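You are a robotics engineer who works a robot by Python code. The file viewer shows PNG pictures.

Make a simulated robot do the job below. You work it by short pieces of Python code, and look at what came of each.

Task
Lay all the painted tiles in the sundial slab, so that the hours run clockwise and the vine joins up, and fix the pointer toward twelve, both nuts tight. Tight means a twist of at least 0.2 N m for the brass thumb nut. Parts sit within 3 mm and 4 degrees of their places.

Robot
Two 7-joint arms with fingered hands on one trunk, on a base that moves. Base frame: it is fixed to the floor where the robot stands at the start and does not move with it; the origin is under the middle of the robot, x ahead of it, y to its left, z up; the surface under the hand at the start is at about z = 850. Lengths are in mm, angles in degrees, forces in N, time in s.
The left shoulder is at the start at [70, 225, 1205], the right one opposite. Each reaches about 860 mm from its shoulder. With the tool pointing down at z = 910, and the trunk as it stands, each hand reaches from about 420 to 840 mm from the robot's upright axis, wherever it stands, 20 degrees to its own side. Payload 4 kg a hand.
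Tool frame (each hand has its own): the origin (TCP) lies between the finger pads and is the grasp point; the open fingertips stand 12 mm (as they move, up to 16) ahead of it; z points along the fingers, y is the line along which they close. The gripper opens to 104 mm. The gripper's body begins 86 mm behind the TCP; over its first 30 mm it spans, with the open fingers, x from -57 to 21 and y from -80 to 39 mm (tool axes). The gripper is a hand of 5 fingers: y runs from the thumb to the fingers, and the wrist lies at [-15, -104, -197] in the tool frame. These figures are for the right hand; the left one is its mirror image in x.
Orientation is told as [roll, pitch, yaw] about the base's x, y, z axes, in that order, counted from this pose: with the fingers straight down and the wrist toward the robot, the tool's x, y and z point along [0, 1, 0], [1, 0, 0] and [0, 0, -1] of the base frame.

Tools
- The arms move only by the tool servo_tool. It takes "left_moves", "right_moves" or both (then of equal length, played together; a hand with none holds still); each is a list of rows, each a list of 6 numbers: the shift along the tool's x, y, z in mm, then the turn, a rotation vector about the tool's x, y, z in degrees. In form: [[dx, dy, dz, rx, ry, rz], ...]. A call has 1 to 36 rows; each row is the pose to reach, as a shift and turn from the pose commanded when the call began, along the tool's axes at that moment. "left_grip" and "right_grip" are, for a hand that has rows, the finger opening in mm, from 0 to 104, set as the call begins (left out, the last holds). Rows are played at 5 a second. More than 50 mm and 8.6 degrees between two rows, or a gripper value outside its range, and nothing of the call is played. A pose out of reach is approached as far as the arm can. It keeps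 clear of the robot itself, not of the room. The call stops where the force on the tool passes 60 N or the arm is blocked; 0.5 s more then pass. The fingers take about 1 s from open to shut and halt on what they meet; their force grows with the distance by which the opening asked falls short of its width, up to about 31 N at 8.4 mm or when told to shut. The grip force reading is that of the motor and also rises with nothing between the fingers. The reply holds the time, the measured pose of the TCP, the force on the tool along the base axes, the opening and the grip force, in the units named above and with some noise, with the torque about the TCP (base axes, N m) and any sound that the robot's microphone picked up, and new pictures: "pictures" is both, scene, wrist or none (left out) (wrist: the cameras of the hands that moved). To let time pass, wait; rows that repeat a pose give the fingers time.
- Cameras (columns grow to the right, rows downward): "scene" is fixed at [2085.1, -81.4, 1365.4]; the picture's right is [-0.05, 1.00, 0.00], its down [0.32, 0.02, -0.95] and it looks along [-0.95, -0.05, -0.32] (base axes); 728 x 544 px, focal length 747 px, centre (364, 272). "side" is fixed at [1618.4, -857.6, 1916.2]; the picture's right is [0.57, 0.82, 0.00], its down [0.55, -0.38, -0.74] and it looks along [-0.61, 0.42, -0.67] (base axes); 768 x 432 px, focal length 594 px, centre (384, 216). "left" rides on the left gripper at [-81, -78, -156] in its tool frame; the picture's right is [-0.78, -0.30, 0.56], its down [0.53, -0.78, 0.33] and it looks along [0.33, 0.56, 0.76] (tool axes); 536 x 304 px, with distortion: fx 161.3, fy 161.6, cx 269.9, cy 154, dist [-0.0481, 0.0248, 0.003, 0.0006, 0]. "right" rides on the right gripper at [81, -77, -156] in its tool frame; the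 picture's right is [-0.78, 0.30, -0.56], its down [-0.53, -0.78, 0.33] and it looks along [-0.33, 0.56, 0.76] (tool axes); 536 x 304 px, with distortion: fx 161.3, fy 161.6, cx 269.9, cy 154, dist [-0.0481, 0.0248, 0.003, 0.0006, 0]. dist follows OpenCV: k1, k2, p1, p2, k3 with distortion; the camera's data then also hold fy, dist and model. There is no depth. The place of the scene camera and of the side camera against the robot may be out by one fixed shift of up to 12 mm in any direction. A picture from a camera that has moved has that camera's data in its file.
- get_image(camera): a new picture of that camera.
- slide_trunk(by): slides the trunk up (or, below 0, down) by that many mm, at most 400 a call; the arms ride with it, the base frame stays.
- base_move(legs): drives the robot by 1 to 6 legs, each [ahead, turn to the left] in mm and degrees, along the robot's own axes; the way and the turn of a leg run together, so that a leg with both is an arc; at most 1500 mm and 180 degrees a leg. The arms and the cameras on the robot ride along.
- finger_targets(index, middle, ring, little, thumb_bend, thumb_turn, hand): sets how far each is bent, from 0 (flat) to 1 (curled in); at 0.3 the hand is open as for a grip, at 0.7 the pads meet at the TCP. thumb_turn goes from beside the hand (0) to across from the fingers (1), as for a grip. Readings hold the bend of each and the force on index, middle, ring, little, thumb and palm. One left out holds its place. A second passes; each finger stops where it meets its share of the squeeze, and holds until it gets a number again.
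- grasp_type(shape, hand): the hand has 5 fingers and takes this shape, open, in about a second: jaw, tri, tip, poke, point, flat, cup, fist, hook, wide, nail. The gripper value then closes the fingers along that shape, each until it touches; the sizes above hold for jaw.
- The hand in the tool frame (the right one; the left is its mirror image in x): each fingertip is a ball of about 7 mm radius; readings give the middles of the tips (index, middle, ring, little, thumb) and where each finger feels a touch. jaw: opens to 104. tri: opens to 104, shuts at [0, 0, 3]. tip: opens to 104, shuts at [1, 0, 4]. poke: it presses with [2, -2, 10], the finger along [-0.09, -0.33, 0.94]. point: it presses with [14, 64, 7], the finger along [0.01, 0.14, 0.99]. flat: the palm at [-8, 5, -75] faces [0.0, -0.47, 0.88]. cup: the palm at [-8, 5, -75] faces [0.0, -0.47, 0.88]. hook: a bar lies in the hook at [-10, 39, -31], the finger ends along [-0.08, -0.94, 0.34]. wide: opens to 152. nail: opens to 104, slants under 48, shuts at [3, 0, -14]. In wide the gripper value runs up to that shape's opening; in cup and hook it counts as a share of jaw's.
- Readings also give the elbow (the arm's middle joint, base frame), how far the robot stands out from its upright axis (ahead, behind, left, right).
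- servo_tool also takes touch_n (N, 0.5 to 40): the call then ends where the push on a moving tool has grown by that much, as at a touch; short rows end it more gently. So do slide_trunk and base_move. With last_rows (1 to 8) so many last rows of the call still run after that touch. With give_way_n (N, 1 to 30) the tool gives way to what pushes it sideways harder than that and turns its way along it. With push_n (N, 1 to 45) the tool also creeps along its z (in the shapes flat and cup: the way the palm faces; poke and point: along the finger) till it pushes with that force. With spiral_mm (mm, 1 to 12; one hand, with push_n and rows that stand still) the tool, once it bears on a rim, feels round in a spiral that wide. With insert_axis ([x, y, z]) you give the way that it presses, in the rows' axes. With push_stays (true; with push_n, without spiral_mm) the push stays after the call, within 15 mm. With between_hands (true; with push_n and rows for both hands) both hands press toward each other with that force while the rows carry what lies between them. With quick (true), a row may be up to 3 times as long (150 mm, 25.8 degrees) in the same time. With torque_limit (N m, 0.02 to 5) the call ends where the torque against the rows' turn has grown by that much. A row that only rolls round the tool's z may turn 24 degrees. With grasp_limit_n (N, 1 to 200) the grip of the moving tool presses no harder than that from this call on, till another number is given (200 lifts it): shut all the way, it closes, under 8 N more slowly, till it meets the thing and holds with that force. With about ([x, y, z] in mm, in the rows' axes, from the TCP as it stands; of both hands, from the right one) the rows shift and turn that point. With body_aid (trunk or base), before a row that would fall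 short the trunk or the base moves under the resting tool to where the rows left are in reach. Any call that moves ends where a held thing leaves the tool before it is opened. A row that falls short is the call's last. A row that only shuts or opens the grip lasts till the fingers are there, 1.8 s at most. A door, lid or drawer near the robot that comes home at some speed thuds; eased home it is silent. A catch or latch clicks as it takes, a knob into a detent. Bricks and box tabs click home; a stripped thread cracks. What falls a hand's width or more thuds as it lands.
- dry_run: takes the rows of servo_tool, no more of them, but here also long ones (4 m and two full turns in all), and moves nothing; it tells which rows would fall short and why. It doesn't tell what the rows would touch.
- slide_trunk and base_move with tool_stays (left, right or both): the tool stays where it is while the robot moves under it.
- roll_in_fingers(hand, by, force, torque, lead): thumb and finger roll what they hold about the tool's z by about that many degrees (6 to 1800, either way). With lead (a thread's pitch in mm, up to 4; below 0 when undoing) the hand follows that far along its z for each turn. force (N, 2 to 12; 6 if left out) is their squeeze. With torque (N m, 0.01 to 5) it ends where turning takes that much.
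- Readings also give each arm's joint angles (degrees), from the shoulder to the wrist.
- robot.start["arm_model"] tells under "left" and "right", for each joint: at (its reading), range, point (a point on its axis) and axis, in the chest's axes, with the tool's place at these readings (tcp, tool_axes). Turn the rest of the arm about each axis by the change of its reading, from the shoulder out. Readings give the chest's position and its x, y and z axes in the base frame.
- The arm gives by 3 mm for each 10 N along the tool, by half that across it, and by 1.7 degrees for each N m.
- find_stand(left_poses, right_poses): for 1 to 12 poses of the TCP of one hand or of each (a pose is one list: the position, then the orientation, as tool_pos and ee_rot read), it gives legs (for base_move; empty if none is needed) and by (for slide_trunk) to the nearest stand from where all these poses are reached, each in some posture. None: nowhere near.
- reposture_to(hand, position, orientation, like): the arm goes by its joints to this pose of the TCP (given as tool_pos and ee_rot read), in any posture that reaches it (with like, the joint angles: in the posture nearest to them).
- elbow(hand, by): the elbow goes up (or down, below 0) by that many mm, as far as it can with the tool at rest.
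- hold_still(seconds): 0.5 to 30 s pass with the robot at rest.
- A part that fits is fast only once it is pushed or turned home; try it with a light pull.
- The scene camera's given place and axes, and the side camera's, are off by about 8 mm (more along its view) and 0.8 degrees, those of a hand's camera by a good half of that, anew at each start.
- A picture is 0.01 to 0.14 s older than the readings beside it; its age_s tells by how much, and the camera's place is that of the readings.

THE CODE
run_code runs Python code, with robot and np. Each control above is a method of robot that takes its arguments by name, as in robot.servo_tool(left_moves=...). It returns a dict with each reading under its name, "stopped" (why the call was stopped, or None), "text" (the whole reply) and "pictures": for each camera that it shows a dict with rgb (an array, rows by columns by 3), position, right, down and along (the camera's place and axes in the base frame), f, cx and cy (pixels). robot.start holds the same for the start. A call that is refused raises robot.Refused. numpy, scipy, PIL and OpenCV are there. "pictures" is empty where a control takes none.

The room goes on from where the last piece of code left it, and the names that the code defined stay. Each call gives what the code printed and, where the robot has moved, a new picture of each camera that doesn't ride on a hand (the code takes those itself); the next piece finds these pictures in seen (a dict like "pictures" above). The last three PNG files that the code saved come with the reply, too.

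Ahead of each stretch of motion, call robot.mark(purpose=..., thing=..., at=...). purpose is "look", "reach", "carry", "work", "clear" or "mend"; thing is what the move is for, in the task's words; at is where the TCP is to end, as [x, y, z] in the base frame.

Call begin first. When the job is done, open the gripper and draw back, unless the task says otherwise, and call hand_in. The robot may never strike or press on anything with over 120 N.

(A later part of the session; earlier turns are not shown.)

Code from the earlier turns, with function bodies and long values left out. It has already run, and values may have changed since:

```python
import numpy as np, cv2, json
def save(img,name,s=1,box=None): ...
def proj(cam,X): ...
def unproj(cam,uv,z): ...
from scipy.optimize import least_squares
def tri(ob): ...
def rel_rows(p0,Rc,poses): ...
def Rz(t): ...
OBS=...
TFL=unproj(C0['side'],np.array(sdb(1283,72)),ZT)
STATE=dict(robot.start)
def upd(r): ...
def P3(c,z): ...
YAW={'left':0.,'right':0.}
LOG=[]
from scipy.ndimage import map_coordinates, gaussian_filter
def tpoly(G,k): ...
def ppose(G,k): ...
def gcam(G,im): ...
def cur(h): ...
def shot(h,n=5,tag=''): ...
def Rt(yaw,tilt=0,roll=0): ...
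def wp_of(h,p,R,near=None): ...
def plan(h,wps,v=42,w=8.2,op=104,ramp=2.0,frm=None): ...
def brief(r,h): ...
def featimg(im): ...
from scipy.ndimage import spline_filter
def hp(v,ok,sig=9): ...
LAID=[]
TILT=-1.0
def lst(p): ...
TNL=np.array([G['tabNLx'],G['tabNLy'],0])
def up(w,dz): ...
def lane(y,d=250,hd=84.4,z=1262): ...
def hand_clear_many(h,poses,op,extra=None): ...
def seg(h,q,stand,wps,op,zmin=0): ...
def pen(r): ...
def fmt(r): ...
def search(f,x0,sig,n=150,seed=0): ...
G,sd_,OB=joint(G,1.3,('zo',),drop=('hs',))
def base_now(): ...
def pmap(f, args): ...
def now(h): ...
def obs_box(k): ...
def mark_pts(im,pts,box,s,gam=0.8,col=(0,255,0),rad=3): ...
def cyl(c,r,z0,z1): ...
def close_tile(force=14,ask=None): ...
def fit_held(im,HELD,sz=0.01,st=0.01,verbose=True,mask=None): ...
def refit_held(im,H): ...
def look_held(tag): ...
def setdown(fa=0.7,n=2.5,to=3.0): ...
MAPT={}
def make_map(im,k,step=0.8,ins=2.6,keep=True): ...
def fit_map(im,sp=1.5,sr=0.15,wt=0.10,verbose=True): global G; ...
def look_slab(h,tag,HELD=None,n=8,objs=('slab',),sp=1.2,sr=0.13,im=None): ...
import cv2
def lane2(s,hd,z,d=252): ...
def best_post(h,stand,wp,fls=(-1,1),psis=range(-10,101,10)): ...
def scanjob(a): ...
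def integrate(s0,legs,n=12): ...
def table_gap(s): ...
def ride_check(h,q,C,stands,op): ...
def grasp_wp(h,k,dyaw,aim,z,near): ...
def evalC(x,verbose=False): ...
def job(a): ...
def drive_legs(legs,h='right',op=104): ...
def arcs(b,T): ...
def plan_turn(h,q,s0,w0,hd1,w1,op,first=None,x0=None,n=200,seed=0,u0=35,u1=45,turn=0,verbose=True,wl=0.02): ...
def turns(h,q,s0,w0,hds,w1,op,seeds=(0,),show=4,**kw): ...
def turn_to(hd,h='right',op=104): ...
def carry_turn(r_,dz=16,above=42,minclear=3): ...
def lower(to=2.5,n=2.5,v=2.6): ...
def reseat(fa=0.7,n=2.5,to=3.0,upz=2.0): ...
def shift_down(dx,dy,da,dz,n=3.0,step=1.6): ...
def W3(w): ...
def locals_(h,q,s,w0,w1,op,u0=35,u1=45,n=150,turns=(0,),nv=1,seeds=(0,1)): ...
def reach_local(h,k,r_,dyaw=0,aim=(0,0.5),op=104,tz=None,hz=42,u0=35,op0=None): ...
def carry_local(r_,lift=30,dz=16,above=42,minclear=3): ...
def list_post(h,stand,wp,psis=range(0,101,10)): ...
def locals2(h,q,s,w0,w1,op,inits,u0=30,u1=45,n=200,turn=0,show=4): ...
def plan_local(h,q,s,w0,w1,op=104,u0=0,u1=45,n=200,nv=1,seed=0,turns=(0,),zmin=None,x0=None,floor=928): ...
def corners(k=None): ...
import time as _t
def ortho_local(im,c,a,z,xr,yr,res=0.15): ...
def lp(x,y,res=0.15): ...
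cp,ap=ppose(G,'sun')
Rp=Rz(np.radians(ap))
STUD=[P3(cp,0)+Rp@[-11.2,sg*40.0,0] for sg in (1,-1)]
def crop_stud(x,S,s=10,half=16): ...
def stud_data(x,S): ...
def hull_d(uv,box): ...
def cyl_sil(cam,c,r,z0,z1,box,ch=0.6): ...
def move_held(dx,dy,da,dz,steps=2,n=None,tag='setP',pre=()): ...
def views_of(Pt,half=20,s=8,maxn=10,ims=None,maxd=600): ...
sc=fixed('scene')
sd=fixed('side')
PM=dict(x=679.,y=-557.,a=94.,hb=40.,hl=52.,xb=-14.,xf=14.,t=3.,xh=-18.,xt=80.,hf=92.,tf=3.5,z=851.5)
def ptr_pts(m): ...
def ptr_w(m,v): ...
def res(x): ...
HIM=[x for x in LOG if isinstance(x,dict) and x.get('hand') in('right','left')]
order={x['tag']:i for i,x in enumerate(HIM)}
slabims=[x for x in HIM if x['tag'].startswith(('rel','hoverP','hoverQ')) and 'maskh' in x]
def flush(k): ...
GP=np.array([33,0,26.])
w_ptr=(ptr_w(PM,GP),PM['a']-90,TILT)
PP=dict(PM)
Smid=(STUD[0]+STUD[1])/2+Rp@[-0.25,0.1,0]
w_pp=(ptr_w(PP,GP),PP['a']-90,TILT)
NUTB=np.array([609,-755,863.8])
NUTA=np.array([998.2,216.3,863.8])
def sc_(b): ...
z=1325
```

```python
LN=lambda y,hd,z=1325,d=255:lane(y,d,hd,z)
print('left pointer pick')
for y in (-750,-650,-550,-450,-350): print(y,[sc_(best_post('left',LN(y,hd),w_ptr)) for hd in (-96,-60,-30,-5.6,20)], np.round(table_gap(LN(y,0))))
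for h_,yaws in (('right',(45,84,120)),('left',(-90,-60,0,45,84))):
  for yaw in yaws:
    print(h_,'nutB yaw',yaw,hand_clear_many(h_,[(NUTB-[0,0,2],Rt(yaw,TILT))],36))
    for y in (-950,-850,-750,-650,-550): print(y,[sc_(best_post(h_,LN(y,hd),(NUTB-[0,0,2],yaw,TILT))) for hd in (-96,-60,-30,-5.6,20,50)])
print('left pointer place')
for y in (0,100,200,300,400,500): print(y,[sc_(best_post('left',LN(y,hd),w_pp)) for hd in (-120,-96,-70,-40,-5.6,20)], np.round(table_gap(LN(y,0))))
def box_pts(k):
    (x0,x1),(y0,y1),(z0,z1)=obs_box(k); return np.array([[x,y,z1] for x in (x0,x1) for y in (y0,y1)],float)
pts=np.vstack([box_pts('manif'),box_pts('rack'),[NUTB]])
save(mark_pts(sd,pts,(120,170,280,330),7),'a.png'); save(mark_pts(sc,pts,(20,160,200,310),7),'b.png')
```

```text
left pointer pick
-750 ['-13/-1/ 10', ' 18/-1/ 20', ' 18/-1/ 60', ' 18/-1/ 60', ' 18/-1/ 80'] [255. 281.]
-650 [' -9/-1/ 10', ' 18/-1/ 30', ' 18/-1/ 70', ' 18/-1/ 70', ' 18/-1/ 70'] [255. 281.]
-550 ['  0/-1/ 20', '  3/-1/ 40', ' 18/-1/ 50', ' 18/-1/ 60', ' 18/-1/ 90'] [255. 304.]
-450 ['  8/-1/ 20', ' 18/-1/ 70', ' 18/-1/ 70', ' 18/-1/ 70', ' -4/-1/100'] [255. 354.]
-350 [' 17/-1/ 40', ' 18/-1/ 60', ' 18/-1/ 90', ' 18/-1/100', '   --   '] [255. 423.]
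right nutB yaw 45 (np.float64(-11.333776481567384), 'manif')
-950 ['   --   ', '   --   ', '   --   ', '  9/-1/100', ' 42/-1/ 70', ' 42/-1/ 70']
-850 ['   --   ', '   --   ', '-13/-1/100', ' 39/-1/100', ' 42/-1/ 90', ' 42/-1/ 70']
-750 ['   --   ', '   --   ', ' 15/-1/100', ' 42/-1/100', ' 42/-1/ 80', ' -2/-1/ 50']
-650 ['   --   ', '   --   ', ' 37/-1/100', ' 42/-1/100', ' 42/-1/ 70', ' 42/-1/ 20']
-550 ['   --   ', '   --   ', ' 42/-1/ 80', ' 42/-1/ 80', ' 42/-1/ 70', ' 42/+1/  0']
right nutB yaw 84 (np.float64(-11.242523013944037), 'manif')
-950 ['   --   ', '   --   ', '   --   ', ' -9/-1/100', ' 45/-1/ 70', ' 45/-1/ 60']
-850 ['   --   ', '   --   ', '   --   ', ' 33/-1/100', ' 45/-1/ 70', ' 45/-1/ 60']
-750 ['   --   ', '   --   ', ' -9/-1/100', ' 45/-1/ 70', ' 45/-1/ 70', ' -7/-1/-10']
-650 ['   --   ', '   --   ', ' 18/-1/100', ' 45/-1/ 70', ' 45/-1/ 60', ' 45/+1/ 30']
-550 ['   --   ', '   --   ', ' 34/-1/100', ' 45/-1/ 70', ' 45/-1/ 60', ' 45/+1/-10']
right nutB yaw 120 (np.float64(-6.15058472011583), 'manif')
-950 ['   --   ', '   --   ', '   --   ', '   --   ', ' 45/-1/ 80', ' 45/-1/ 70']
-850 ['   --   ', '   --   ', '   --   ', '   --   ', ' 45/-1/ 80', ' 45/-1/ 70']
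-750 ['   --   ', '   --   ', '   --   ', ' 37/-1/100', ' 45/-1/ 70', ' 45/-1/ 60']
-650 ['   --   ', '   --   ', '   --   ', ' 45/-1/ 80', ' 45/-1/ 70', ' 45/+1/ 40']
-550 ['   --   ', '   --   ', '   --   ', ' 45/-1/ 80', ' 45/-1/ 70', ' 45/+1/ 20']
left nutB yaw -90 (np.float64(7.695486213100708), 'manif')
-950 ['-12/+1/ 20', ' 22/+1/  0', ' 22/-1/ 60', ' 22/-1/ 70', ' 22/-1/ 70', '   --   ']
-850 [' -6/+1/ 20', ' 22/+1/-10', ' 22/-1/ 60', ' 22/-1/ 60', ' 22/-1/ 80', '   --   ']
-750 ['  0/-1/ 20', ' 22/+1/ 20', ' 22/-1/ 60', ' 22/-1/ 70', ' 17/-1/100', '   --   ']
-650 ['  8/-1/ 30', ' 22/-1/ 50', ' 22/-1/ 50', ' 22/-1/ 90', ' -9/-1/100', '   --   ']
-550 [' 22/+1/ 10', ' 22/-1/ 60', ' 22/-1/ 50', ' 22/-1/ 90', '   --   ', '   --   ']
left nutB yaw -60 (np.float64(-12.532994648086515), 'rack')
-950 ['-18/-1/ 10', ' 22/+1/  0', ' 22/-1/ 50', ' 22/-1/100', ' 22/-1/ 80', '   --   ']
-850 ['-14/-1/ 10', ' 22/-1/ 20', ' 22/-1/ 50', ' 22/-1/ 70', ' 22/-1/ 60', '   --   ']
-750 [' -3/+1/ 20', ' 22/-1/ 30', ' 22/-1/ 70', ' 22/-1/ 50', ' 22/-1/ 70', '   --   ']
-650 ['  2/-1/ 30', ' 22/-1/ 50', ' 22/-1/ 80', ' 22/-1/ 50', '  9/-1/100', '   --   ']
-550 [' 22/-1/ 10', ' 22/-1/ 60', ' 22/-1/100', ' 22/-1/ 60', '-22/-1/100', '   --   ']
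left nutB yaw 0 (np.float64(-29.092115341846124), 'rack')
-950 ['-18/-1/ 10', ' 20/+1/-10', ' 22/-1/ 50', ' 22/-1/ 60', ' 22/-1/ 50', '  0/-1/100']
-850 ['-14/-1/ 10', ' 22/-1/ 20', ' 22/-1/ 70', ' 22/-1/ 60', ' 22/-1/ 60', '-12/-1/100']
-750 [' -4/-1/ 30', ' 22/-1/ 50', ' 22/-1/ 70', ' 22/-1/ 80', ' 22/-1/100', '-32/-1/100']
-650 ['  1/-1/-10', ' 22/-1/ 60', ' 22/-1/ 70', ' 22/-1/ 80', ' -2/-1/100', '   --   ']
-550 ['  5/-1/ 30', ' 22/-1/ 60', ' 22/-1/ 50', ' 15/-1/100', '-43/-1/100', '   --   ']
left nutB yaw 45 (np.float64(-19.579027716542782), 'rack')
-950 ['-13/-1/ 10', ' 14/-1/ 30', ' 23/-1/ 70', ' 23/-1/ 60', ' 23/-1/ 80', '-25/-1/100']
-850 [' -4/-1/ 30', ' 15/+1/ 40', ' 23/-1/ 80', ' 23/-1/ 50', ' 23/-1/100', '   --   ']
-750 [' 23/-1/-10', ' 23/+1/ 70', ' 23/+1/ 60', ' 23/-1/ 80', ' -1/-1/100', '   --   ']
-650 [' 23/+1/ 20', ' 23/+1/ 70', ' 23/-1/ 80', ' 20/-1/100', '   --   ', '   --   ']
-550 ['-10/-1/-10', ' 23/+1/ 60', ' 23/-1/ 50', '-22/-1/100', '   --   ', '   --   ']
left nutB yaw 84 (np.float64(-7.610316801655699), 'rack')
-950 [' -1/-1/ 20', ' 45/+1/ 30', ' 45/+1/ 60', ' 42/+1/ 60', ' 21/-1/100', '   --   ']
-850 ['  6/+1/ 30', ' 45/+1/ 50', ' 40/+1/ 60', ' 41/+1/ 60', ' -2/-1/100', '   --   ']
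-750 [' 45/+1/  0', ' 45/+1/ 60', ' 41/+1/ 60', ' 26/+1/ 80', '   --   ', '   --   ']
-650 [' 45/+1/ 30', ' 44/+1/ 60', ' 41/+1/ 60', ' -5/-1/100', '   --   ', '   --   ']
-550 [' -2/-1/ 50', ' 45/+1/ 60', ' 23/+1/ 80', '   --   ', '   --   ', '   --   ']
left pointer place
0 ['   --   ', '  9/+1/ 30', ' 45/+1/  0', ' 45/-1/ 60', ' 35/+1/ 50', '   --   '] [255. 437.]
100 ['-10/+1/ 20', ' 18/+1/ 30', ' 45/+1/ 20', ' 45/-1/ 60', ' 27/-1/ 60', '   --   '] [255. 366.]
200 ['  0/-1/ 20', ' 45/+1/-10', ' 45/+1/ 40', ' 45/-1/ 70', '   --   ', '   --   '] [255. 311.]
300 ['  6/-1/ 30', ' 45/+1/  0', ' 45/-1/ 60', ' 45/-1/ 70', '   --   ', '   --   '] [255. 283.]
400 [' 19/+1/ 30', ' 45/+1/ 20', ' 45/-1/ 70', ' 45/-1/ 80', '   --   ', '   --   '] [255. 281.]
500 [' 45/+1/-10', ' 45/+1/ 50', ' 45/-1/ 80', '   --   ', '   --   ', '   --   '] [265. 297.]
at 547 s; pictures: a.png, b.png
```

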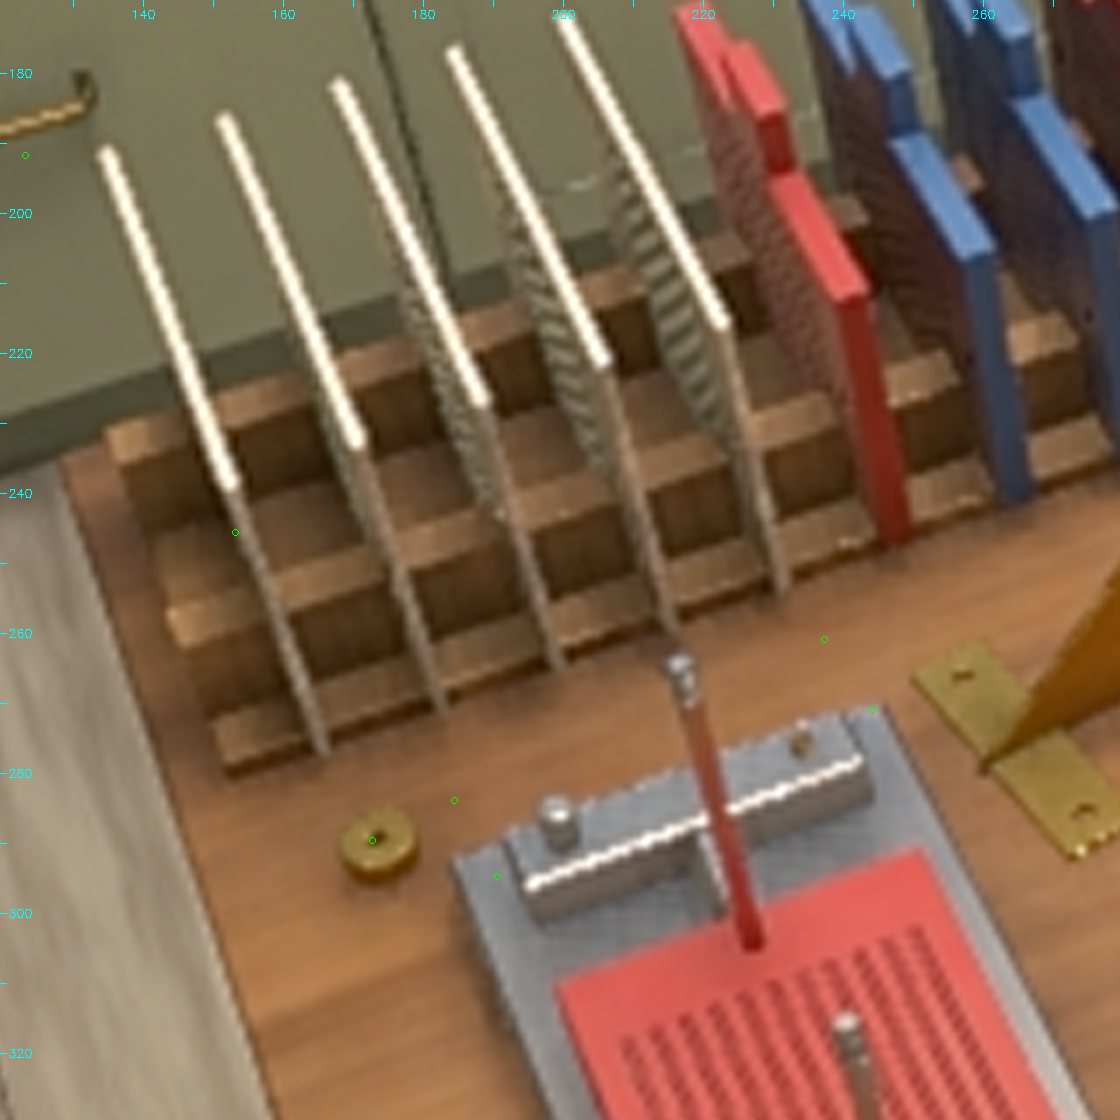

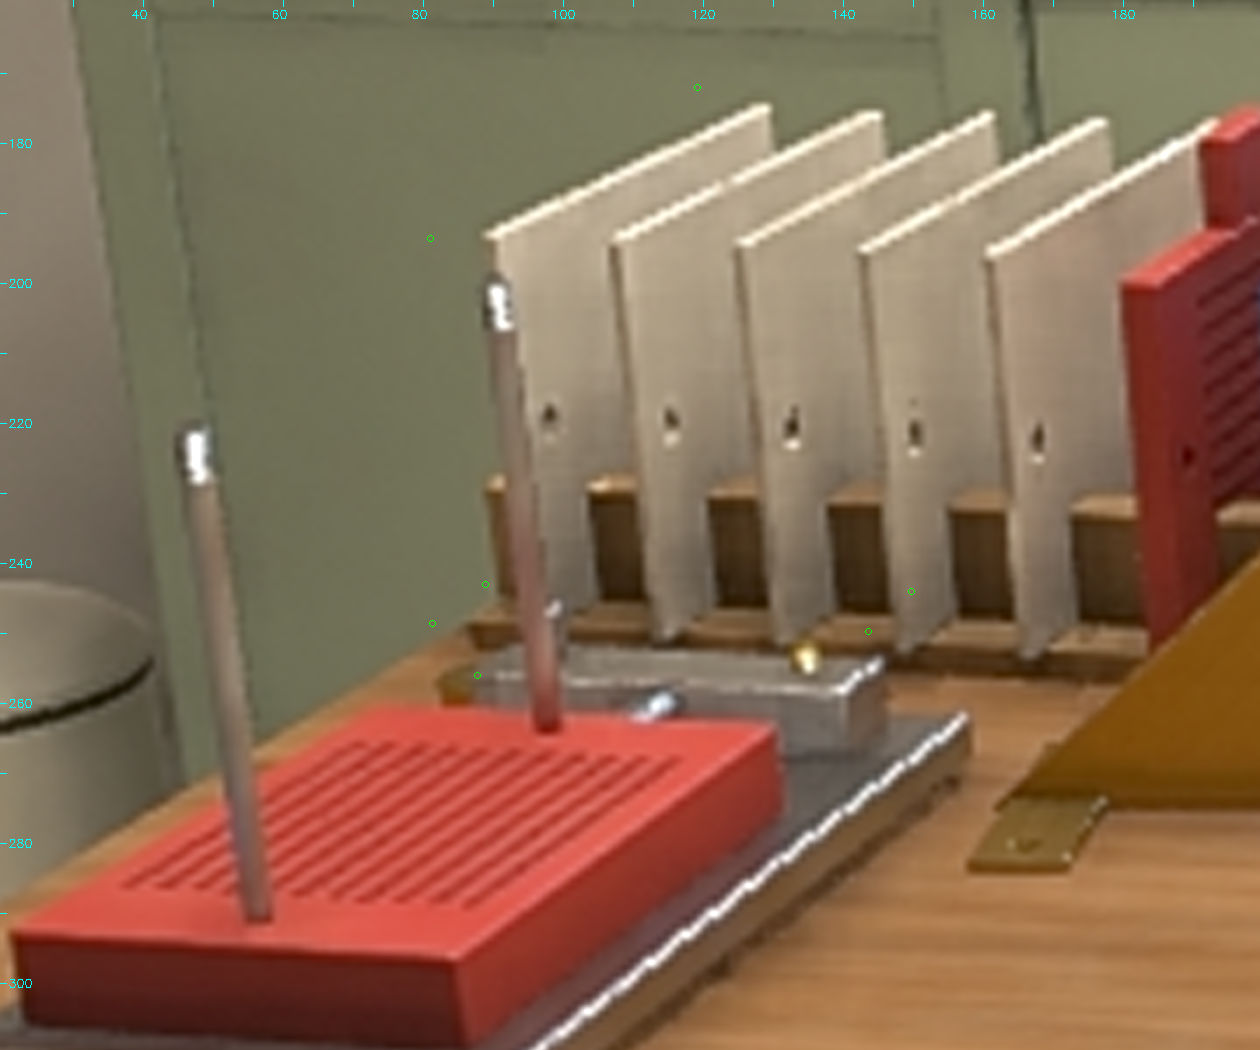

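```python
cs,cd=gcam(G,sc),gcam(G,sd)
Q_={'plateTF':((153.1,239.7),(90.3,193.3)),'plateTB':((135,191.1),(129.3,175)),'spigot':((199.7,284.7),(99,246.1)),'nipple':((234.6,274.3),(135.1,252.6)),'manF':((243.1,278.6),(140.7,258.9)),'manB':((240.4,271.7),(146.4,254)),'pressNP':((245.7,270.7),(158.3,261.7)),'rod1':((217.3,264.3),(90.9,199.6)),'redTF':((241.4,211.9),(183.1,201.1)),'redtab':((230,186),(194.6,180))}
W_={}
for k_,(a_,b_) in Q_.items():
    p,e=tri([(cd,np.array(a_)),(cs,np.array(b_))]); W_[k_]=p; print(k_,np.round(p,1),np.round(e,1).tolist())
print('nutB',np.round(unproj(cd,np.array([174,289.4]),863.8),1),'nutA',np.round(proj(cd,NUTA),1))
print('manF-',np.round(unproj(cd,np.array([195.3,296.9]),W_['manF'][2]),1),'pressNN',np.round(unproj(cd,np.array([185,292.6]),W_['pressNP'][2]),1),'plateBF',np.round(unproj(cd,np.array([166.1,277.9]),862),1),'rackfoot',np.round(unproj(cd,np.array([152.3,280.5]),851.5),1))
u,v=proj(cd,NUTA); save(mark_pts(sd,np.array([NUTA]),(int(u)-15,int(v)-15,int(u)+15,int(v)+15),14),'a.png')
print(np.round(OBS['rack'],2)); print(np.round(OBS['press'],2))
```

```text
plateTF [ 563.6 -753.5  988.6] [[0.2, -0.4], [-0.4, 0.3]]
plateTB [ 374.7 -735.6  988.7] [[0.1, -0.1], [-0.1, 0.1]]
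spigot [ 666.7 -703.8  904.3] [[0.2, -0.4], [-0.4, 0.3]]
nipple [ 675.1 -625.8  895.9] [[-0.1, 0.4], [0.3, -0.3]]
manF [ 688.1 -611.8  886.2] [[0.1, -0.1], [-0.1, 0.1]]
manB [ 666.3 -607.9  888.9] [[0.2, -0.5], [-0.5, 0.4]]
pressNP [ 650.  -590.5  867.2] [[0.2, -0.6], [-0.5, 0.5]]
rod1 [ 746.5 -673.2 1021.8] [[0.0, -0.0], [-0.0, 0.0]]
redTF [ 575.9 -550.2  978.2] [[0.0, -0.1], [-0.1, 0.1]]
redtab [ 506.  -543.1 1007.4] [[0.2, -0.5], [-0.4, 0.4]]
nutB [ 609.9 -752.4  863.8] nutA [589.5 225.2]
manF- [ 679.4 -723.2  886.2] pressNN [ 636.5 -735.3  867.2] plateBF [ 563.3 -755.2  862. ] rackfoot [ 542.6 -783.9  851.5]
[[ 0.0000e+00  0.0000e+00 -1.0000e+00  8.5000e+02]
 [ 0.0000e+00  0.0000e+00 -1.0000e+00  8.5000e+02]
 [ 1.0000e+00 -8.0000e-02 -0.0000e+00 -6.2243e+02]
 [ 1.0000e+00 -8.0000e-02 -0.0000e+00 -6.2243e+02]
 [-1.0000e-01 -1.0000e+00 -0.0000e+00 -7.0150e+02]
 [-1.0000e-01 -1.0000e+00 -0.0000e+00 -7.0150e+02]
 [ 9.0000e-02  1.0000e+00 -0.0000e+00  3.5416e+02]
 [ 9.0000e-02  1.0000e+00 -0.0000e+00  3.5416e+02]
 [ 0.0000e+00 -0.0000e+00  1.0000e+00 -9.9500e+02]
 [ 0.0000e+00 -0.0000e+00  1.0000e+00 -9.9500e+02]
 [-9.9000e-01  1.1000e-01 -0.0000e+00  4.5186e+02]
 [-9.9000e-01  1.1000e-01 -0.0000e+00  4.5186e+02]]
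[[ 0.0000e+00  0.0000e+00 -1.0000e+00  8.5000e+02]
 [ 0.0000e+00  0.0000e+00 -1.0000e+00  8.5000e+02]
 [ 1.0000e-01  1.0000e+00  0.0000e+00  5.2712e+02]
 [ 1.0000e-01  1.0000e+00  0.0000e+00  5.2712e+02]
 [ 9.9000e-01 -1.1000e-01 -0.0000e+00 -9.9251e+02]
 [ 9.9000e-01 -1.1000e-01 -0.0000e+00 -9.9251e+02]
 [-9.9000e-01  1.5000e-01  0.0000e+00  7.3095e+02]
 [-9.9000e-01  1.5000e-01  0.0000e+00  7.3095e+02]
 [-1.0000e-01 -1.0000e+00 -0.0000e+00 -6.7353e+02]
 [-1.0000e-01 -1.0000e+00 -0.0000e+00 -6.7353e+02]
 [-0.0000e+00 -0.0000e+00  1.0000e+00 -8.7200e+02]
 [-0.0000e+00 -0.0000e+00  1.0000e+00 -8.7200e+02]]
at 547 s; pictures: a.png
```

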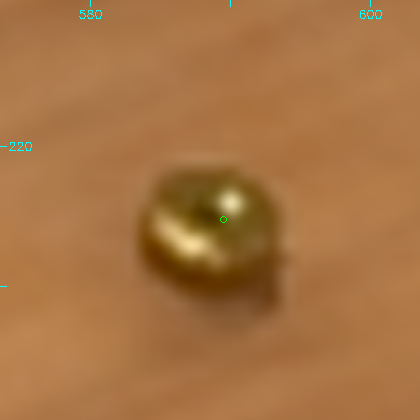

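```python
from scipy.spatial import ConvexHull
def prism(xy,z0,z1):
    P_=np.array([[x,y,z] for x,y in xy for z in (z0,z1)],float); return np.unique(np.round(ConvexHull(P_).equations,6),axis=0)
OBS['manif']=prism([(655,-723),(681,-725),(690,-610),(664,-606)],850,889)
OBS['spigot']=cyl((666.7,-703.8),7,850,906); OBS['nipple']=cyl((675.1,-625.8),5,850,898)
A_=OBS['racktab'].copy(); A_[A_[:,2]>0.99,3]=-1012; OBS['racktab']=A_
NUTB=np.array([610,-752.4,863.8])
for yaw in (40,50,60,70,80,90): print(yaw,hand_clear_many('right',[(NUTB-[0,0,2],Rt(yaw,TILT))],36),end=' ')
print()
for y,hd in ((-530,-25),(-560,-15),(-600,-5.6)):
    st=LN(y,hd); print(np.round(st),'R nutB',best_post('right',st,(NUTB-[0,0,2],68,TILT))); list_post('right',st,(NUTB-[0,0,2],68,TILT),psis=range(0,111,5))
    print('   L ptr',best_post('left',st,w_ptr)); list_post('left',st,w_ptr,psis=range(0,111,5))
print(STATE['left_joint angles'],STATE['right_joint angles'])
```

```text
40 (np.float64(-3.014386195449106), 'press') 50 (np.float64(-7.000164826115565), 'press') 60 (np.float64(-9.379692633529999), 'press') 70 (np.float64(-5.634042395413417), 'press') 80 (np.float64(-1.4694670410242452), 'press') 90 (np.float64(1.1876488442677555), 'press') 
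[ 117. -530.  -25. 1325.] R nutB (45, -1, 80, 38, 2, 54)
   fl -1 55:[81, 10, -131, 60, 160, -32, -88]  65:[77, 12, -122, 60, 144, -34, -80]  75:[72, 15, -112, 60, 130, -37, -73]  85:[67, 16, -102, 60, 118, -42, -69]  95:[62, 17, -92, 60, 108, -47, -66]  105:[57, 16, -82, 60, 98, -52, -64]
   fl 1 45:[84, 6, -140, 60, -3, 30, 82]  55:[81, 10, -131, 60, -20, 32, 92]  65:[77, 12, -122, 60, -36, 34, 100]  75:[72, 15, -112, 60, -50, 37, 107]  85:[67, 16, -102, 60, -62, 42, 111]  95:[62, 17, -92, 60, -72, 47, 114]  105:[57, 16, -82, 60, -82, 52, 116]
   L ptr (np.float64(20.862547779799343), -1, 80, 40, 6, 20)
   fl -1 50:[91, 32, -143, 105, 32, -62, 137]  60:[85, 38, -133, 105, 30, -67, 130]  70:[77, 42, -121, 105, 27, -71, 122]  80:[67, 45, -108, 105, 23, -74, 114]  90:[56, 47, -94, 105, 20, -77, 106]  100:[45, 46, -79, 105, 15, -79, 98]  110:[34, 44, -65, 105, 11, -81, 90]
   fl 1 50:[91, 32, -143, 105, -148, 62, -43]  60:[85, 38, -133, 105, -150, 67, -50]  70:[77, 42, -121, 105, -153, 71, -58]  80:[67, 45, -108, 105, -157, 74, -66]  90:[56, 47, -94, 105, -160, 77, -74]
[ 114. -560.  -15. 1325.] R nutB (45, -1, 70, 36, 5, 54)
   fl -1 55:[83, 21, -132, 74, 155, -22, -82]  65:[78, 25, -122, 74, 135, -25, -69]  75:[72, 27, -111, 74, 120, -30, -61]  85:[66, 29, -100, 74, 108, -36, -56]  95:[59, 29, -88, 74, 99, -42, -54]  105:[52, 29, -77, 74, 90, -48, -53]
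   fl 1 45:[87, 17, -141, 74, -1, 20, 81]  55:[83, 21, -132, 74, -25, 22, 98]  65:[78, 25, -122, 74, -45, 25, 111]  75:[72, 27, -111, 74, -60, 30, 119]  85:[66, 29, -100, 74, -72, 36, 124]  95:[59, 29, -88, 74, -81, 42, 126]  105:[52, 29, -77, 74, -90, 48, 127]
   L ptr (np.float64(20.862547779799343), -1, 50, 15, 3, 20)
   fl -1 50:[91, 24, -141, 99, 34, -58, 132]  60:[85, 29, -132, 99, 31, -62, 124]  70:[78, 33, -122, 99, 29, -66, 117]  80:[70, 37, -110, 99, 25, -69, 109]  90:[61, 38, -98, 99, 21, -73, 101]  100:[51, 39, -85, 99, 17, -75, 94]  110:[42, 37, -73, 99, 13, -77, 86]
   fl 1 50:[91, 24, -141, 99, -146, 58, -48]  60:[85, 29, -132, 99, -149, 62, -56]  70:[78, 33, -122, 99, -151, 66, -63]  80:[70, 37, -110, 99, -155, 69, -71]  90:[61, 38, -98, 99, -159, 73, -79]
[ 111. -600.   -6. 1325.] R nutB (45, -1, 70, 40, 3, 54)
   fl -1 55:[84, 30, -133, 84, 145, -13, -69]  65:[78, 34, -122, 84, 121, -18, -52]  75:[71, 37, -110, 84, 106, -24, -44]  85:[63, 38, -98, 84, 97, -31, -41]  95:[55, 39, -85, 84, 89, -38, -41]  105:[46, 37, -72, 84, 82, -45, -41]
   fl 1 45:[89, 25, -143, 84, 4, 11, 78]  55:[84, 30, -133, 84, -35, 13, 111]  65:[78, 34, -122, 84, -59, 18, 128]  75:[71, 37, -110, 84, -74, 24, 136]  85:[63, 38, -98, 84, -83, 31, 139]  95:[55, 39, -85, 84, -91, 38, 139]  105:[46, 37, -72, 84, -98, 45, 139]
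   L ptr (np.float64(20.862547779799343), -1, 70, 35, 3, 20)
   fl -1 50:[90, 18, -140, 94, 34, -52, 125]  60:[85, 23, -131, 94, 32, -56, 117]  70:[78, 27, -121, 94, 30, -60, 110]  80:[71, 30, -111, 94, 27, -64, 102]  90:[63, 32, -99, 94, 23, -67, 95]  100:[55, 33, -88, 94, 19, -70, 87]  110:[47, 32, -76, 94, 15, -72, 80]
   fl 1 50:[90, 18, -140, 94, -146, 52, -55]  60:[85, 23, -131, 94, -148, 56, -63]  70:[78, 27, -121, 94, -150, 60, -70]  80:[71, 30, -111, 94, -153, 64, -78]  90:[63, 32, -99, 94, -157, 67, -85]  100:[55, 33, -88, 94, -161, 70, -93]
[67.4, 93.7, -105.2, 116.3, 114.4, -29.4, -64.4] [44.7, 87.5, -89.0, 103.6, -139.2, 12.5, -138.0]
at 547 s; pictures: none, as the robot has not moved
```

```python
S1=STUD[0]+Rp@[-0.35,0.3,0]; S2=STUD[1]+Rp@[-0.15,-0.1,0]
for y,hd in ((200,-45),(300,-45),(300,-60),(380,-45)):
    st=LN(y,hd); print('=====',np.round(st))
    for nm,h_,w in (('L place','left',w_pp),('L nutA','left',(NUTA-[0,0,2],-20,TILT)),('L stud1 -10','left',(S1+[0,0,895],-10,TILT)),('L stud1 -80','left',(S1+[0,0,895],-80,TILT)),('R stud2 -75','right',(S2+[0,0,895],-75,TILT)),('R stud2 -140','right',(S2+[0,0,895],-140,TILT))):
        print(nm,sc_(best_post(h_,st,w)))
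        if (y,hd)==(300,-45): list_post(h_,st,w,psis=range(0,111,10))
```

```text
===== [ 188.  200.  -45. 1325.]
L place  45/-1/ 70
L nutA  45/-1/ 50
L stud1 -10  45/-1/ 70
L stud1 -80  45/-1/ 60
R stud2 -75    --   
R stud2 -140    --   
===== [ 198.  300.  -45. 1325.]
L place  45/-1/ 70
   fl -1 50:[89, 42, -135, 72, 151, -62, -125]  70:[76, 48, -109, 72, 131, -70, -115]  90:[59, 49, -80, 72, 113, -80, -108]  110:[44, 44, -53, 72, 97, -92, -105]
   fl 1 50:[89, 42, -135, 72, -29, 62, 55]  70:[76, 48, -109, 72, -49, 70, 65]  90:[59, 49, -80, 72, -67, 80, 72]  110:[44, 44, -53, 72, -83, 92, 75]
L nutA  45/-1/ 50
   fl -1 40:[82, 46, -140, 57, 58, -16, 83]  60:[71, 52, -113, 57, 55, -24, 67]  80:[56, 53, -84, 57, 49, -32, 55]  100:[42, 50, -55, 57, 41, -39, 43]
   fl 1 40:[82, 46, -140, 57, -122, 16, -97]  60:[71, 52, -113, 57, -125, 24, -113]  80:[56, 53, -84, 57, -131, 32, -125]  100:[42, 50, -55, 57, -139, 39, -137]
L stud1 -10  45/-1/ 70
   fl -1 60:[87, 55, -134, 113, 24, -66, 126]  80:[58, 62, -98, 113, 20, -73, 109]  100:[26, 59, -58, 113, 14, -78, 92]
   fl 1 60:[87, 55, -134, 113, -156, 66, -54]  80:[58, 62, -98, 113, -160, 73, -71]
L stud1 -80  45/-1/ 70
   fl -1 60:[84, 70, -127, 102, 66, -11, 12]  80:[36, 72, -69, 102, 72, -26, -6]  100:[7, 62, -29, 102, 68, -41, -16]
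   fl 1 60:[84, 70, -127, 102, -114, 11, -168]  100:[7, 62, -29, 102, -112, 41, 164]
R stud2 -75 -32/-1/100
   fl -1 
   fl 1 
R stud2 -140    --   
   fl -1 
   fl 1 
===== [ 198.  300.  -60. 1325.]
L place  45/-1/ 70
L nutA  45/-1/ 50
L stud1 -10  45/-1/ 60
L stud1 -80  45/-1/ 50
R stud2 -75    --   
R stud2 -140    --   
===== [ 206.  380.  -45. 1325.]
L place  45/-1/ 80
L nutA  45/-1/ 60
L stud1 -10  45/-1/ 70
L stud1 -80  45/-1/ 70
R stud2 -75  -8/-1/100
R stud2 -140    --
at 547 s; pictures: none, as the robot has not moved
```

```python
def rob(s,x,y,z): 
    a=np.radians(s[2]); return np.array([s[0]+x*np.cos(a)-y*np.sin(a),s[1]+x*np.sin(a)+y*np.cos(a),z])
def unrob(s,p):
    a=np.radians(s[2]); d=np.array(p[:2])-s[:2]; return np.array([d[0]*np.cos(a)+d[1]*np.sin(a),-d[0]*np.sin(a)+d[1]*np.cos(a),p[2]])
s=base_now(); hR,qR,_,wR=now('right'); hL,qL,_,wL=now('left')
print(np.round(unrob(s,wR[0])),wR[1]-s[2],np.round(unrob(s,wL[0])),wL[1]-s[2],wL[2:])
def opt_path(h,q,s,pre,post,x0,op,zmin,n=200,seed=0,wl=0.02,floor=928,sig=(30,30,20,12)):
    nv=len(x0)//4
    def path(x): return pre+[(np.array(x[4*i:4*i+3]),x[4*i+3],TILT) for i in range(nv)]+post
    def f(x):
        p=path(x); ln=sum(np.linalg.norm(np.array(a[0])-b[0]) for a,b in zip(p,p[1:])); yw=sum(abs(a[1]-b[1]) for a,b in zip(p,p[1:]))-abs(p[0][1]-p[-1][1])
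        return pen(seg(h,np.array(q),s,p,op,zmin)[1])+np.maximum(0,floor-x[2::4]).sum()+wl*ln+0.1*yw
    x,c=search(f,np.array(x0,float),list(sig)*nv,n=n,seed=seed); q2,r=seg(h,np.array(q),s,path(x),op,zmin)
    return dict(q=q2,path=path(x)[1:],cost=c,txt='cost %.0f %s %s'%(c,np.round(x).astype(int).tolist(),fmt(r)),x=x)
def opt_many(h,q,s,pre,post,inits,op,zmin,show=4,seeds=(0,1),**kw):
    R=pmap(lambda a:opt_path(h,q,s,pre,post,a[0],op,zmin,seed=a[1],**kw),[(x,sd) for x in inits for sd in seeds]); R.sort(key=lambda r:r['cost'])
    for r in R[:show]: print(r['txt'])
    return R
PKR=(rob(s,390,-290,1060),s[2]+70,TILT); print(PKR)
inits=[[760,190,960,220,820,200,1000,120],[780,230,945,200,850,200,980,90],[800,220,950,230,860,230,990,130],[740,200,950,200,800,220,1000,90]]
t0=_t.time(); RW=opt_many('right',qR,s,[wR,up(wR,32)],[PKR],inits,70,933,n=220); print(_t.time()-t0)
```

```text
[ 410. -452.  893.] 370.7897945098758 [334. 353. 948.] -59.85842553141646 (np.float64(-0.8116056278866562), np.float64(-0.13007252718475934))
(array([ 890.91439116,  200.28415471, 1060.        ]), -19.5, -1.0)
cost 44 [591, 239, 968, 224, 662, 258, 938, 83] m14(J6) arm 166 table hand 32 stud2 body 213 err 1 dq 11 n 33 q [67, 87, -80, 121, -70, 50, 132]
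cost 44 [659, 178, 970, 226, 674, 321, 942, 90] m15(J6) arm 166 table hand 39 stud2 body 213 err 1 dq 10 n 33 q [60, 87, -73, 121, -70, 51, 132]
cost 77 [788, 183, 988, 239, 827, 190, 1015, 139] m1(J6) arm 140 card hand 43 stud1 body 193 err 1 dq 14 n 33 q [75, 87, -88, 121, -70, 50, 132]
cost 77 [790, 193, 997, 248, 796, 193, 1000, 136] m1(J6) arm 135 card hand 44 stud1 body 192 err 1 dq 13 n 33 q [68, 87, -81, 121, -70, 50, 132]
39.485135316848755
at 547 s; pictures: none, as the robot has not moved
```

```python
for uv in ((520,101),(560,128),(640,172),(700,205),(760,240),(440,128),(300,172),(100,235),(10,262)): print(uv,np.round(unproj(cd,np.array(uv,float),0)))
print({k:v for k,v in STATE.items() if 'stand' in k or 'out' in k}); print(STATE['left_elbow'],STATE['right_elbow'])
save(np.clip(sd['rgbf'] if 'rgbf' in sd else sd['rgb'],0,255).astype(np.uint8),'a.png')
```

```text
(520, 101) [-516. 1622.    0.]
(560, 128) [-172. 1607.    0.]
(640, 172) [ 352. 1650.    0.]
(700, 205) [ 689. 1678.    0.]
(760, 240) [ 993. 1689.    0.]
(440, 128) [-556. 1030.    0.]
(300, 172) [-640.  166.   -0.]
(100, 235) [-735. -825.    0.]
(10, 262) [ -779. -1198.     0.]
{'stands out': [487.0, 270.0, 619.0, 613.0], "left joints allow a turn about the tool's z of": [170.0, -10.0], "right joints allow a turn about the tool's z of": [0.0, 0.0]}
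[1730.9, 538.1, 1321.6] [624.2, 496.4, 1304.9]
at 547 s; pictures: a.png
```

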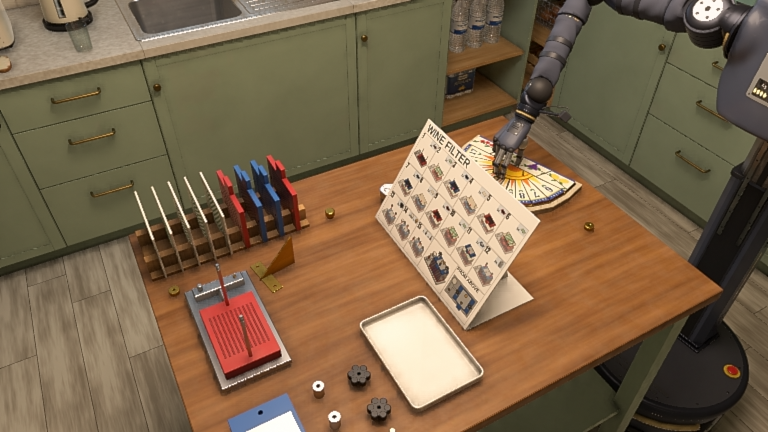

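```python
s=base_now(); SB_=LN(-540,-22-360,s[3],d=258); print(np.round(SB_))
def two_leg(h,q,s0,s1,pre,post,x0,op0,op1,zmin0,zmin1,n=260,seed=0,cpen=lambda c:0,wl=0.02,floor=935):
    # x: A (world at s0), C (robot frame, relative yaw), B (world at s1)
    def paths(x):
        A=(np.array(x[0:3]),x[3],TILT); C0=(rob(s0,*x[4:7]),s0[2]+x[7],TILT); C1=(rob(s1,*x[4:7]),s1[2]+x[7],TILT); B=(np.array(x[8:11]),x[11],TILT)
        return pre+[A,C0],[C1,B]+post
    def ev(x):
        p0,p1=paths(x); q1,r1=seg(h,np.array(q),s0,p0,op0,zmin0); q2,r2=seg(h,q1,s1,p1,op1,zmin1)
        ln=sum(np.linalg.norm(np.array(a[0])-b[0]) for p in (p0,p1) for a,b in zip(p,p[1:])); yw=sum(abs(a[1]-b[1]) for p in (p0,p1) for a,b in zip(p,p[1:]))
        return pen(r1)+pen(r2)+np.maximum(0,floor-x[2::4]).sum()+wl*ln+0.06*yw+cpen(x[4:8]),(q1,q2,r1,r2)
    x,c=search(lambda x:ev(x)[0],np.array(x0,float),[25,25,15,12]*3,n=n,seed=seed); c,(q1,q2,r1,r2)=ev(x); p0,p1=paths(x)
    return dict(x=x,cost=c,q1=q1,q2=q2,p0=p0[1:],p1=p1[1:],txt='cost %.0f %s\n    %s\n    %s'%(c,np.round(x).astype(int).tolist(),fmt(r1),fmt(r2)))
def two_many(inits,*a,seeds=(0,1),show=3,**kw):
    R=pmap(lambda t:two_leg(*a[:6],t[0],*a[6:],seed=t[1],**kw),[(x,sd_) for x in inits for sd_ in seeds]); R.sort(key=lambda r:r['cost'])
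    for r in R[:show]: print(r['txt'])
    return R
yB=72-360; hovB=(NUTB+[0,0,40],yB,TILT); postB=[(NUTB+[10,-12,120],yB,TILT),hovB]
inits=[[700,230,950,240, 300,-420,950,270, 480,-900,1000,170-382],[700,260,950,220, 300,-420,950,200, 480,-900,1000,140-382],[690,260,950,190, 290,-420,950,140, 480,-880,1000,110-382],[730,220,945,250, 340,-400,950,310, 430,-980,990,190-382]]
t0=_t.time(); RR=two_many(inits,'right',qR,s,SB_,[wR,up(wR,32)],postB,70,36,933,935,cpen=lambda c:0.6*max(0,np.hypot(c[0],c[1])-520)); print(_t.time()-t0)
```

```text
[ 113. -540. -382. 1326.]
cost 86 [549, 251, 958, 209, 261, -419, 949, 183, 494, -943, 991, -276]
    m14(J5) arm 166 table hand 34 stud2 body 257 err 1 dq 9 n 21 q [62, 80, -94, 112, -87, 96, 30]
    m19(J6) arm 64 rack hand 22 rack body 253 err 1 dq 5 n 18 q [65, 22, -90, 68, -74, 50, 118]
cost 87 [589, 193, 941, 240, 257, -357, 941, 154, 485, -912, 1040, -283]
    m14(J6) arm 166 table hand 30 stud2 body 211 err 1 dq 7 n 24 q [53, 80, -86, 113, -76, 84, 54]
    m31(J6) arm 64 rack hand 22 rack body 210 err 1 dq 5 n 17 q [62, 22, -84, 68, -79, 53, 119]
cost 98 [657, 250, 950, 273, 343, -381, 970, 212, 537, -900, 1039, -253]
    m7(J5) arm 166 table hand 32 stud2 body 233 err 1 dq 13 n 20 q [88, 63, -117, 110, -91, 99, 17]
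    m14(J6) arm 64 rack hand 22 rack body 255 err 1 dq 6 n 16 q [75, 20, -108, 68, -55, 41, 112]
66.2893705368042
at 547 s; pictures: none, as the robot has not moved
```

```python
GP=np.array([32,0,26.]); w_ptr=(ptr_w(PM,GP),PM['a']-90-360,TILT); postL=[up(w_ptr,125),up(w_ptr,58)]
wL=wp_of('left',*cur('left')); print(wL)
A0=rob(s,350,330,1010)
inits=[list(A0)+[wL[1]+15, 370,300,1078,-30, 600,-440,1070,-382+10],list(A0)+[wL[1]+10, 380,280,1078,-45, 600,-440,1070,-382+0]]
RL=two_many(inits,'left',qL,s,SB_,[wL],postL,70,40,933,985,n=160,cpen=lambda c:0.6*max(0,np.hypot(c[0],c[1])-490)+2*max(0,1075-c[2])+max(0,c[1]-320))
T1=(490,715,-185.6); legs0=[[0,-104.5]]; b1=integrate(s,legs0)[-1]
legs1=arcs(b1,T1); print(legs1)
legs=legs0+[[692,9.0]]+[[470,90.0]]; st=integrate(s,legs); print(np.round(st[12]),np.round(st[24]),np.round(st[-1]),np.round(np.min([table_gap(x) for x in st[13:]],0)))
```

```text
(array([1533.26925406,  262.01283837,  948.04300922]), np.float64(-149.35842553141646), np.float64(-0.8116056278866562), np.float64(-0.13007252718475934))
cost 27 [1515, 251, 1014, -136, 384, 301, 1077, -30, 603, -430, 1055, -404]
    m15(J4) arm 219 table hand 321 cardfoot body 148 err 1 dq 12 n 5 q [75, 96, -88, 137, 70, -43, 18]
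    m16(J4) arm 79 racktab hand 29 rack body 149 err 1 dq 12 n 9 q [63, 47, -93, 110, 26, -81, 102]
cost 27 [1503, 235, 1017, -135, 378, 299, 1075, -39, 631, -460, 1042, -382]
    m17(J4) arm 219 table hand 311 cardfoot body 154 err 1 dq 14 n 4 q [76, 96, -89, 135, 81, -41, 1]
    m16(J4) arm 79 racktab hand 29 rack body 149 err 1 dq 12 n 9 q [64, 47, -94, 110, 26, -81, 102]
cost 27 [1497, 233, 1004, -135, 409, 266, 1078, -22, 652, -445, 1055, -388]
    m14(J4) arm 216 table hand 294 cardfoot body 140 err 1 dq 14 n 6 q [78, 86, -90, 138, 57, -51, 40]
    m17(J4) arm 79 racktab hand 42 rack body 158 err 1 dq 8 n 8 q [64, 47, -94, 110, 26, -80, 102]
[[np.float64(349.5), np.float64(3.6)], [np.float64(349.5), np.float64(4.8)]]
[1178.  593. -194. 1326.] [ 496.  707. -185. 1326.] [ 171.  435.  -95. 1326.] [265. 318.]
at 547 s; pictures: none, as the robot has not moved
```

```python
def go2(wl,wr,vl=38,vr=38,opl=104,opr=104,gl=None,gr=None,minclear=4,ramp=2.5,**kw):
    PL={}
    for h,w,v,op in (('left',wl,vl,opl),('right',wr,vr,opr)):
        S,poses,cl,(p0,Rc)=plan(h,w,v,8.2,op,ramp,None); print(h,len(poses),cl)
        if cl[0]<minclear: raise Exception(f'clearance {h} {cl}')
        PL[h]=(S,rel_rows(p0,Rc,poses))
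    n=max(len(v[1]) for v in PL.values()); assert n<=36,n
    a={h+'_moves':v[1]+[v[1][-1]]*(n-len(v[1])) for h,v in PL.items()}
    d=robot.dry_run(**a)
    if 'every row is in reach' not in d['text']: raise Exception(d['text'])
    if gl is not None: a['left_grip']=gl
    if gr is not None: a['right_grip']=gr
    r=upd(robot.servo_tool(**a,**kw))
    for h in PL: YAW[h]=PL[h][0][-1,3]; brief(r,h)
    return r
rR=RR[1]; rL=RL[1]; print(rR['p0'],rL['p0'],YAW)
robot.mark(purpose='clear',thing='sun tile',at=lst(rR['p0'][-1][0]))
r=go2(rL['p0'],rR['p0'],vl=12,vr=38,opl=70,opr=70,minclear=2)
imo=shot('right',6,'over1')
```

```text
[(array([729.06508231, 178.44417077, 925.16318034]), np.float64(281.2897945098758), np.float64(-1.1024762631407), np.float64(-0.24814423475663852)), (array([588.99350232, 193.41528141, 940.97553599]), np.float64(239.93713178152018), -1.0), (array([822.38249695, 332.573198  , 941.40468591]), np.float64(64.68242078356246), -1.0)] [(array([1503.33356022,  235.07404695, 1016.5325039 ]), np.float64(-134.58002036509177), -1.0), (array([1479.30193796,  217.22184136, 1074.86236638]), np.float64(-128.0298214937817), -1.0)] {'left': np.float64(-149.39472294637764), 'right': np.float64(281.2897945098758)}
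left 15 (311.3, 'cardfoot', 0.95)
right 30 (28.5, 'stud2', 0.09)
Traceback (most recent call last):
  File "code230", line 18, in <module>
    r=go2(rL['p0'],rR['p0'],vl=12,vr=38,opl=70,opr=70,minclear=2)
  File "code230", line 10, in go2
    if 'every row is in reach' not in d['text']: raise Exception(d['text'])
                                                 ^^^^^^^^^^^^^^^^^^^^^^^^^^
Exception: right hand would fall short: row 25, 26, 27, 28, 29, 30 (row 25: joint 5, 7 at its end (1 is at the shoulder); short by 5.0 mm and 78.0 degrees; another posture of the arm reaches the last pose; with body_aid the robot looks for a place from which the rows are in reach)
left fingertips at the last pose, as now bent (base frame): [[1447.0, 190.0, 1071.0], [1461.0, 179.0, 1071.0], [1505.0, 208.0, 1129.0], [1514.0, 202.0, 1136.0], [1507.0, 251.0, 1070.0]]
right fingertips at the last pose, as now bent (base frame): [[831.0, 374.0, 940.0], [847.0, 367.0, 940.0], [840.0, 314.0, 999.0], [850.0, 309.0, 1005.0], [803.0, 294.0, 939.0]]
at 547 s; pictures: scene, side
```

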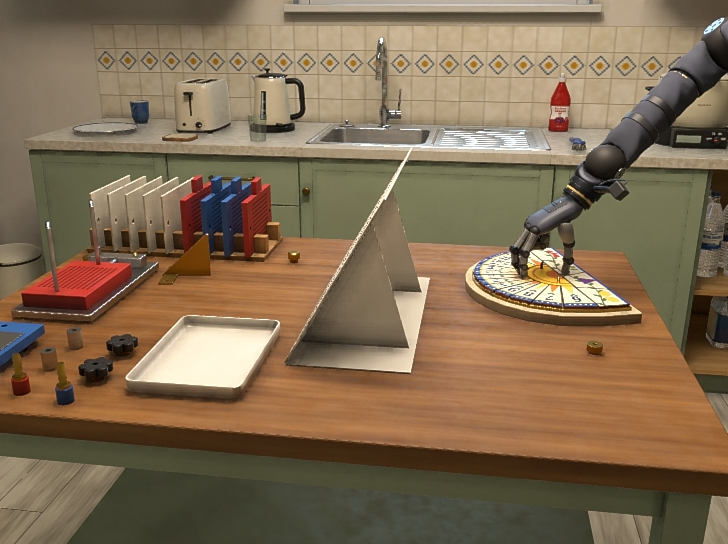

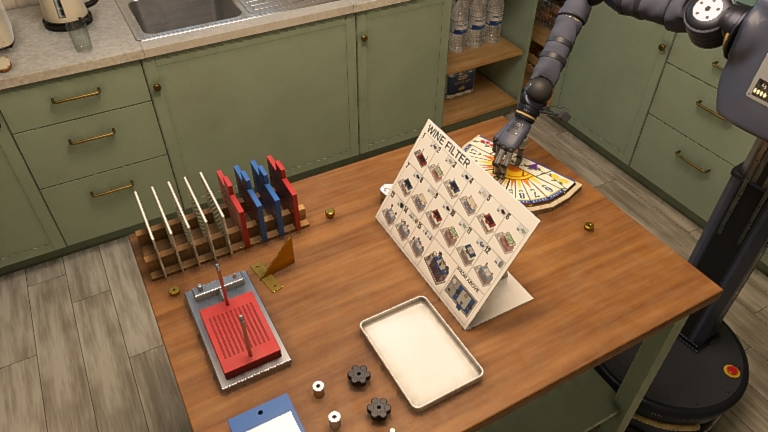

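```python
S_,poses,cl,(p0,Rc)=plan('right',rR['p0'],38,8.2,70,2.5,None); rows=rel_rows(p0,Rc,poses); print(np.round(rows[20:],1))
def unwrap_rows(rows):
    out=[]; prev=np.zeros(3)
    for r_ in rows:
        v=np.array(r_[3:]); n=np.linalg.norm(v)
        if n>1e-6:
            alt=v*(n-360)/n
            if np.linalg.norm(alt-prev)<np.linalg.norm(v-prev): v=alt
        out.append([float(x) for x in list(r_[:3])+list(v)]); prev=v
    return out
r2=unwrap_rows(rows); print(np.round(r2[20:],1))
print(robot.dry_run(right_moves=r2)['text'][:400])
print(robot.dry_run(right_moves=rows[:24])['text'][:400])
```

```text
[[ -61.9 -102.3  -49.9    0.4   -2.7  152.4]
 [ -47.  -106.7  -50.1    0.4   -2.9  160.4]
 [ -30.1 -110.9  -50.2    0.4   -3.1  168.4]
 [ -11.1 -114.9  -50.4    0.4   -3.2  176.3]
 [  10.1 -118.7  -50.6   -0.4    3.2 -175.6]
 [  33.8 -122.4  -50.7   -0.3    3.1 -167.6]
 [  59.9 -125.8  -50.9   -0.3    3.  -159.7]
 [  88.6 -128.9  -51.1   -0.3    2.9 -151.7]
 [ 111.  -131.   -51.3   -0.3    2.8 -145.9]
 [ 121.5 -131.9  -51.3   -0.3    2.7 -143.4]]
[[ -61.9 -102.3  -49.9    0.4   -2.7  152.4]
 [ -47.  -106.7  -50.1    0.4   -2.9  160.4]
 [ -30.1 -110.9  -50.2    0.4   -3.1  168.4]
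 [ -11.1 -114.9  -50.4    0.4   -3.2  176.3]
 [  10.1 -118.7  -50.6    0.4   -3.4  184.3]
 [  33.8 -122.4  -50.7    0.4   -3.6  192.3]
 [  59.9 -125.8  -50.9    0.4   -3.8  200.3]
 [  88.6 -128.9  -51.1    0.4   -3.9  208.3]
 [ 111.  -131.   -51.3    0.4   -4.1  214. ]
 [ 121.5 -131.9  -51.3    0.4   -4.1  216.6]]
every row is in reach
right fingertips at the last pose, as now bent (base frame): [[831.0, 374.0, 940.0], [847.0, 367.0, 940.0], [840.0, 314.0, 999.0], [850.0, 309.0, 1005.0], [803.0, 294.0, 939.0]]
every row is in reach
right fingertips at the last pose, as now bent (base frame): [[675.0, 328.0, 940.0], [692.0, 333.0, 940.0], [720.0, 288.0, 999.0], [731.0, 290.0, 1005.0], [705.0, 248.0, 939.0]]
at 547 s; pictures: scene, side
```

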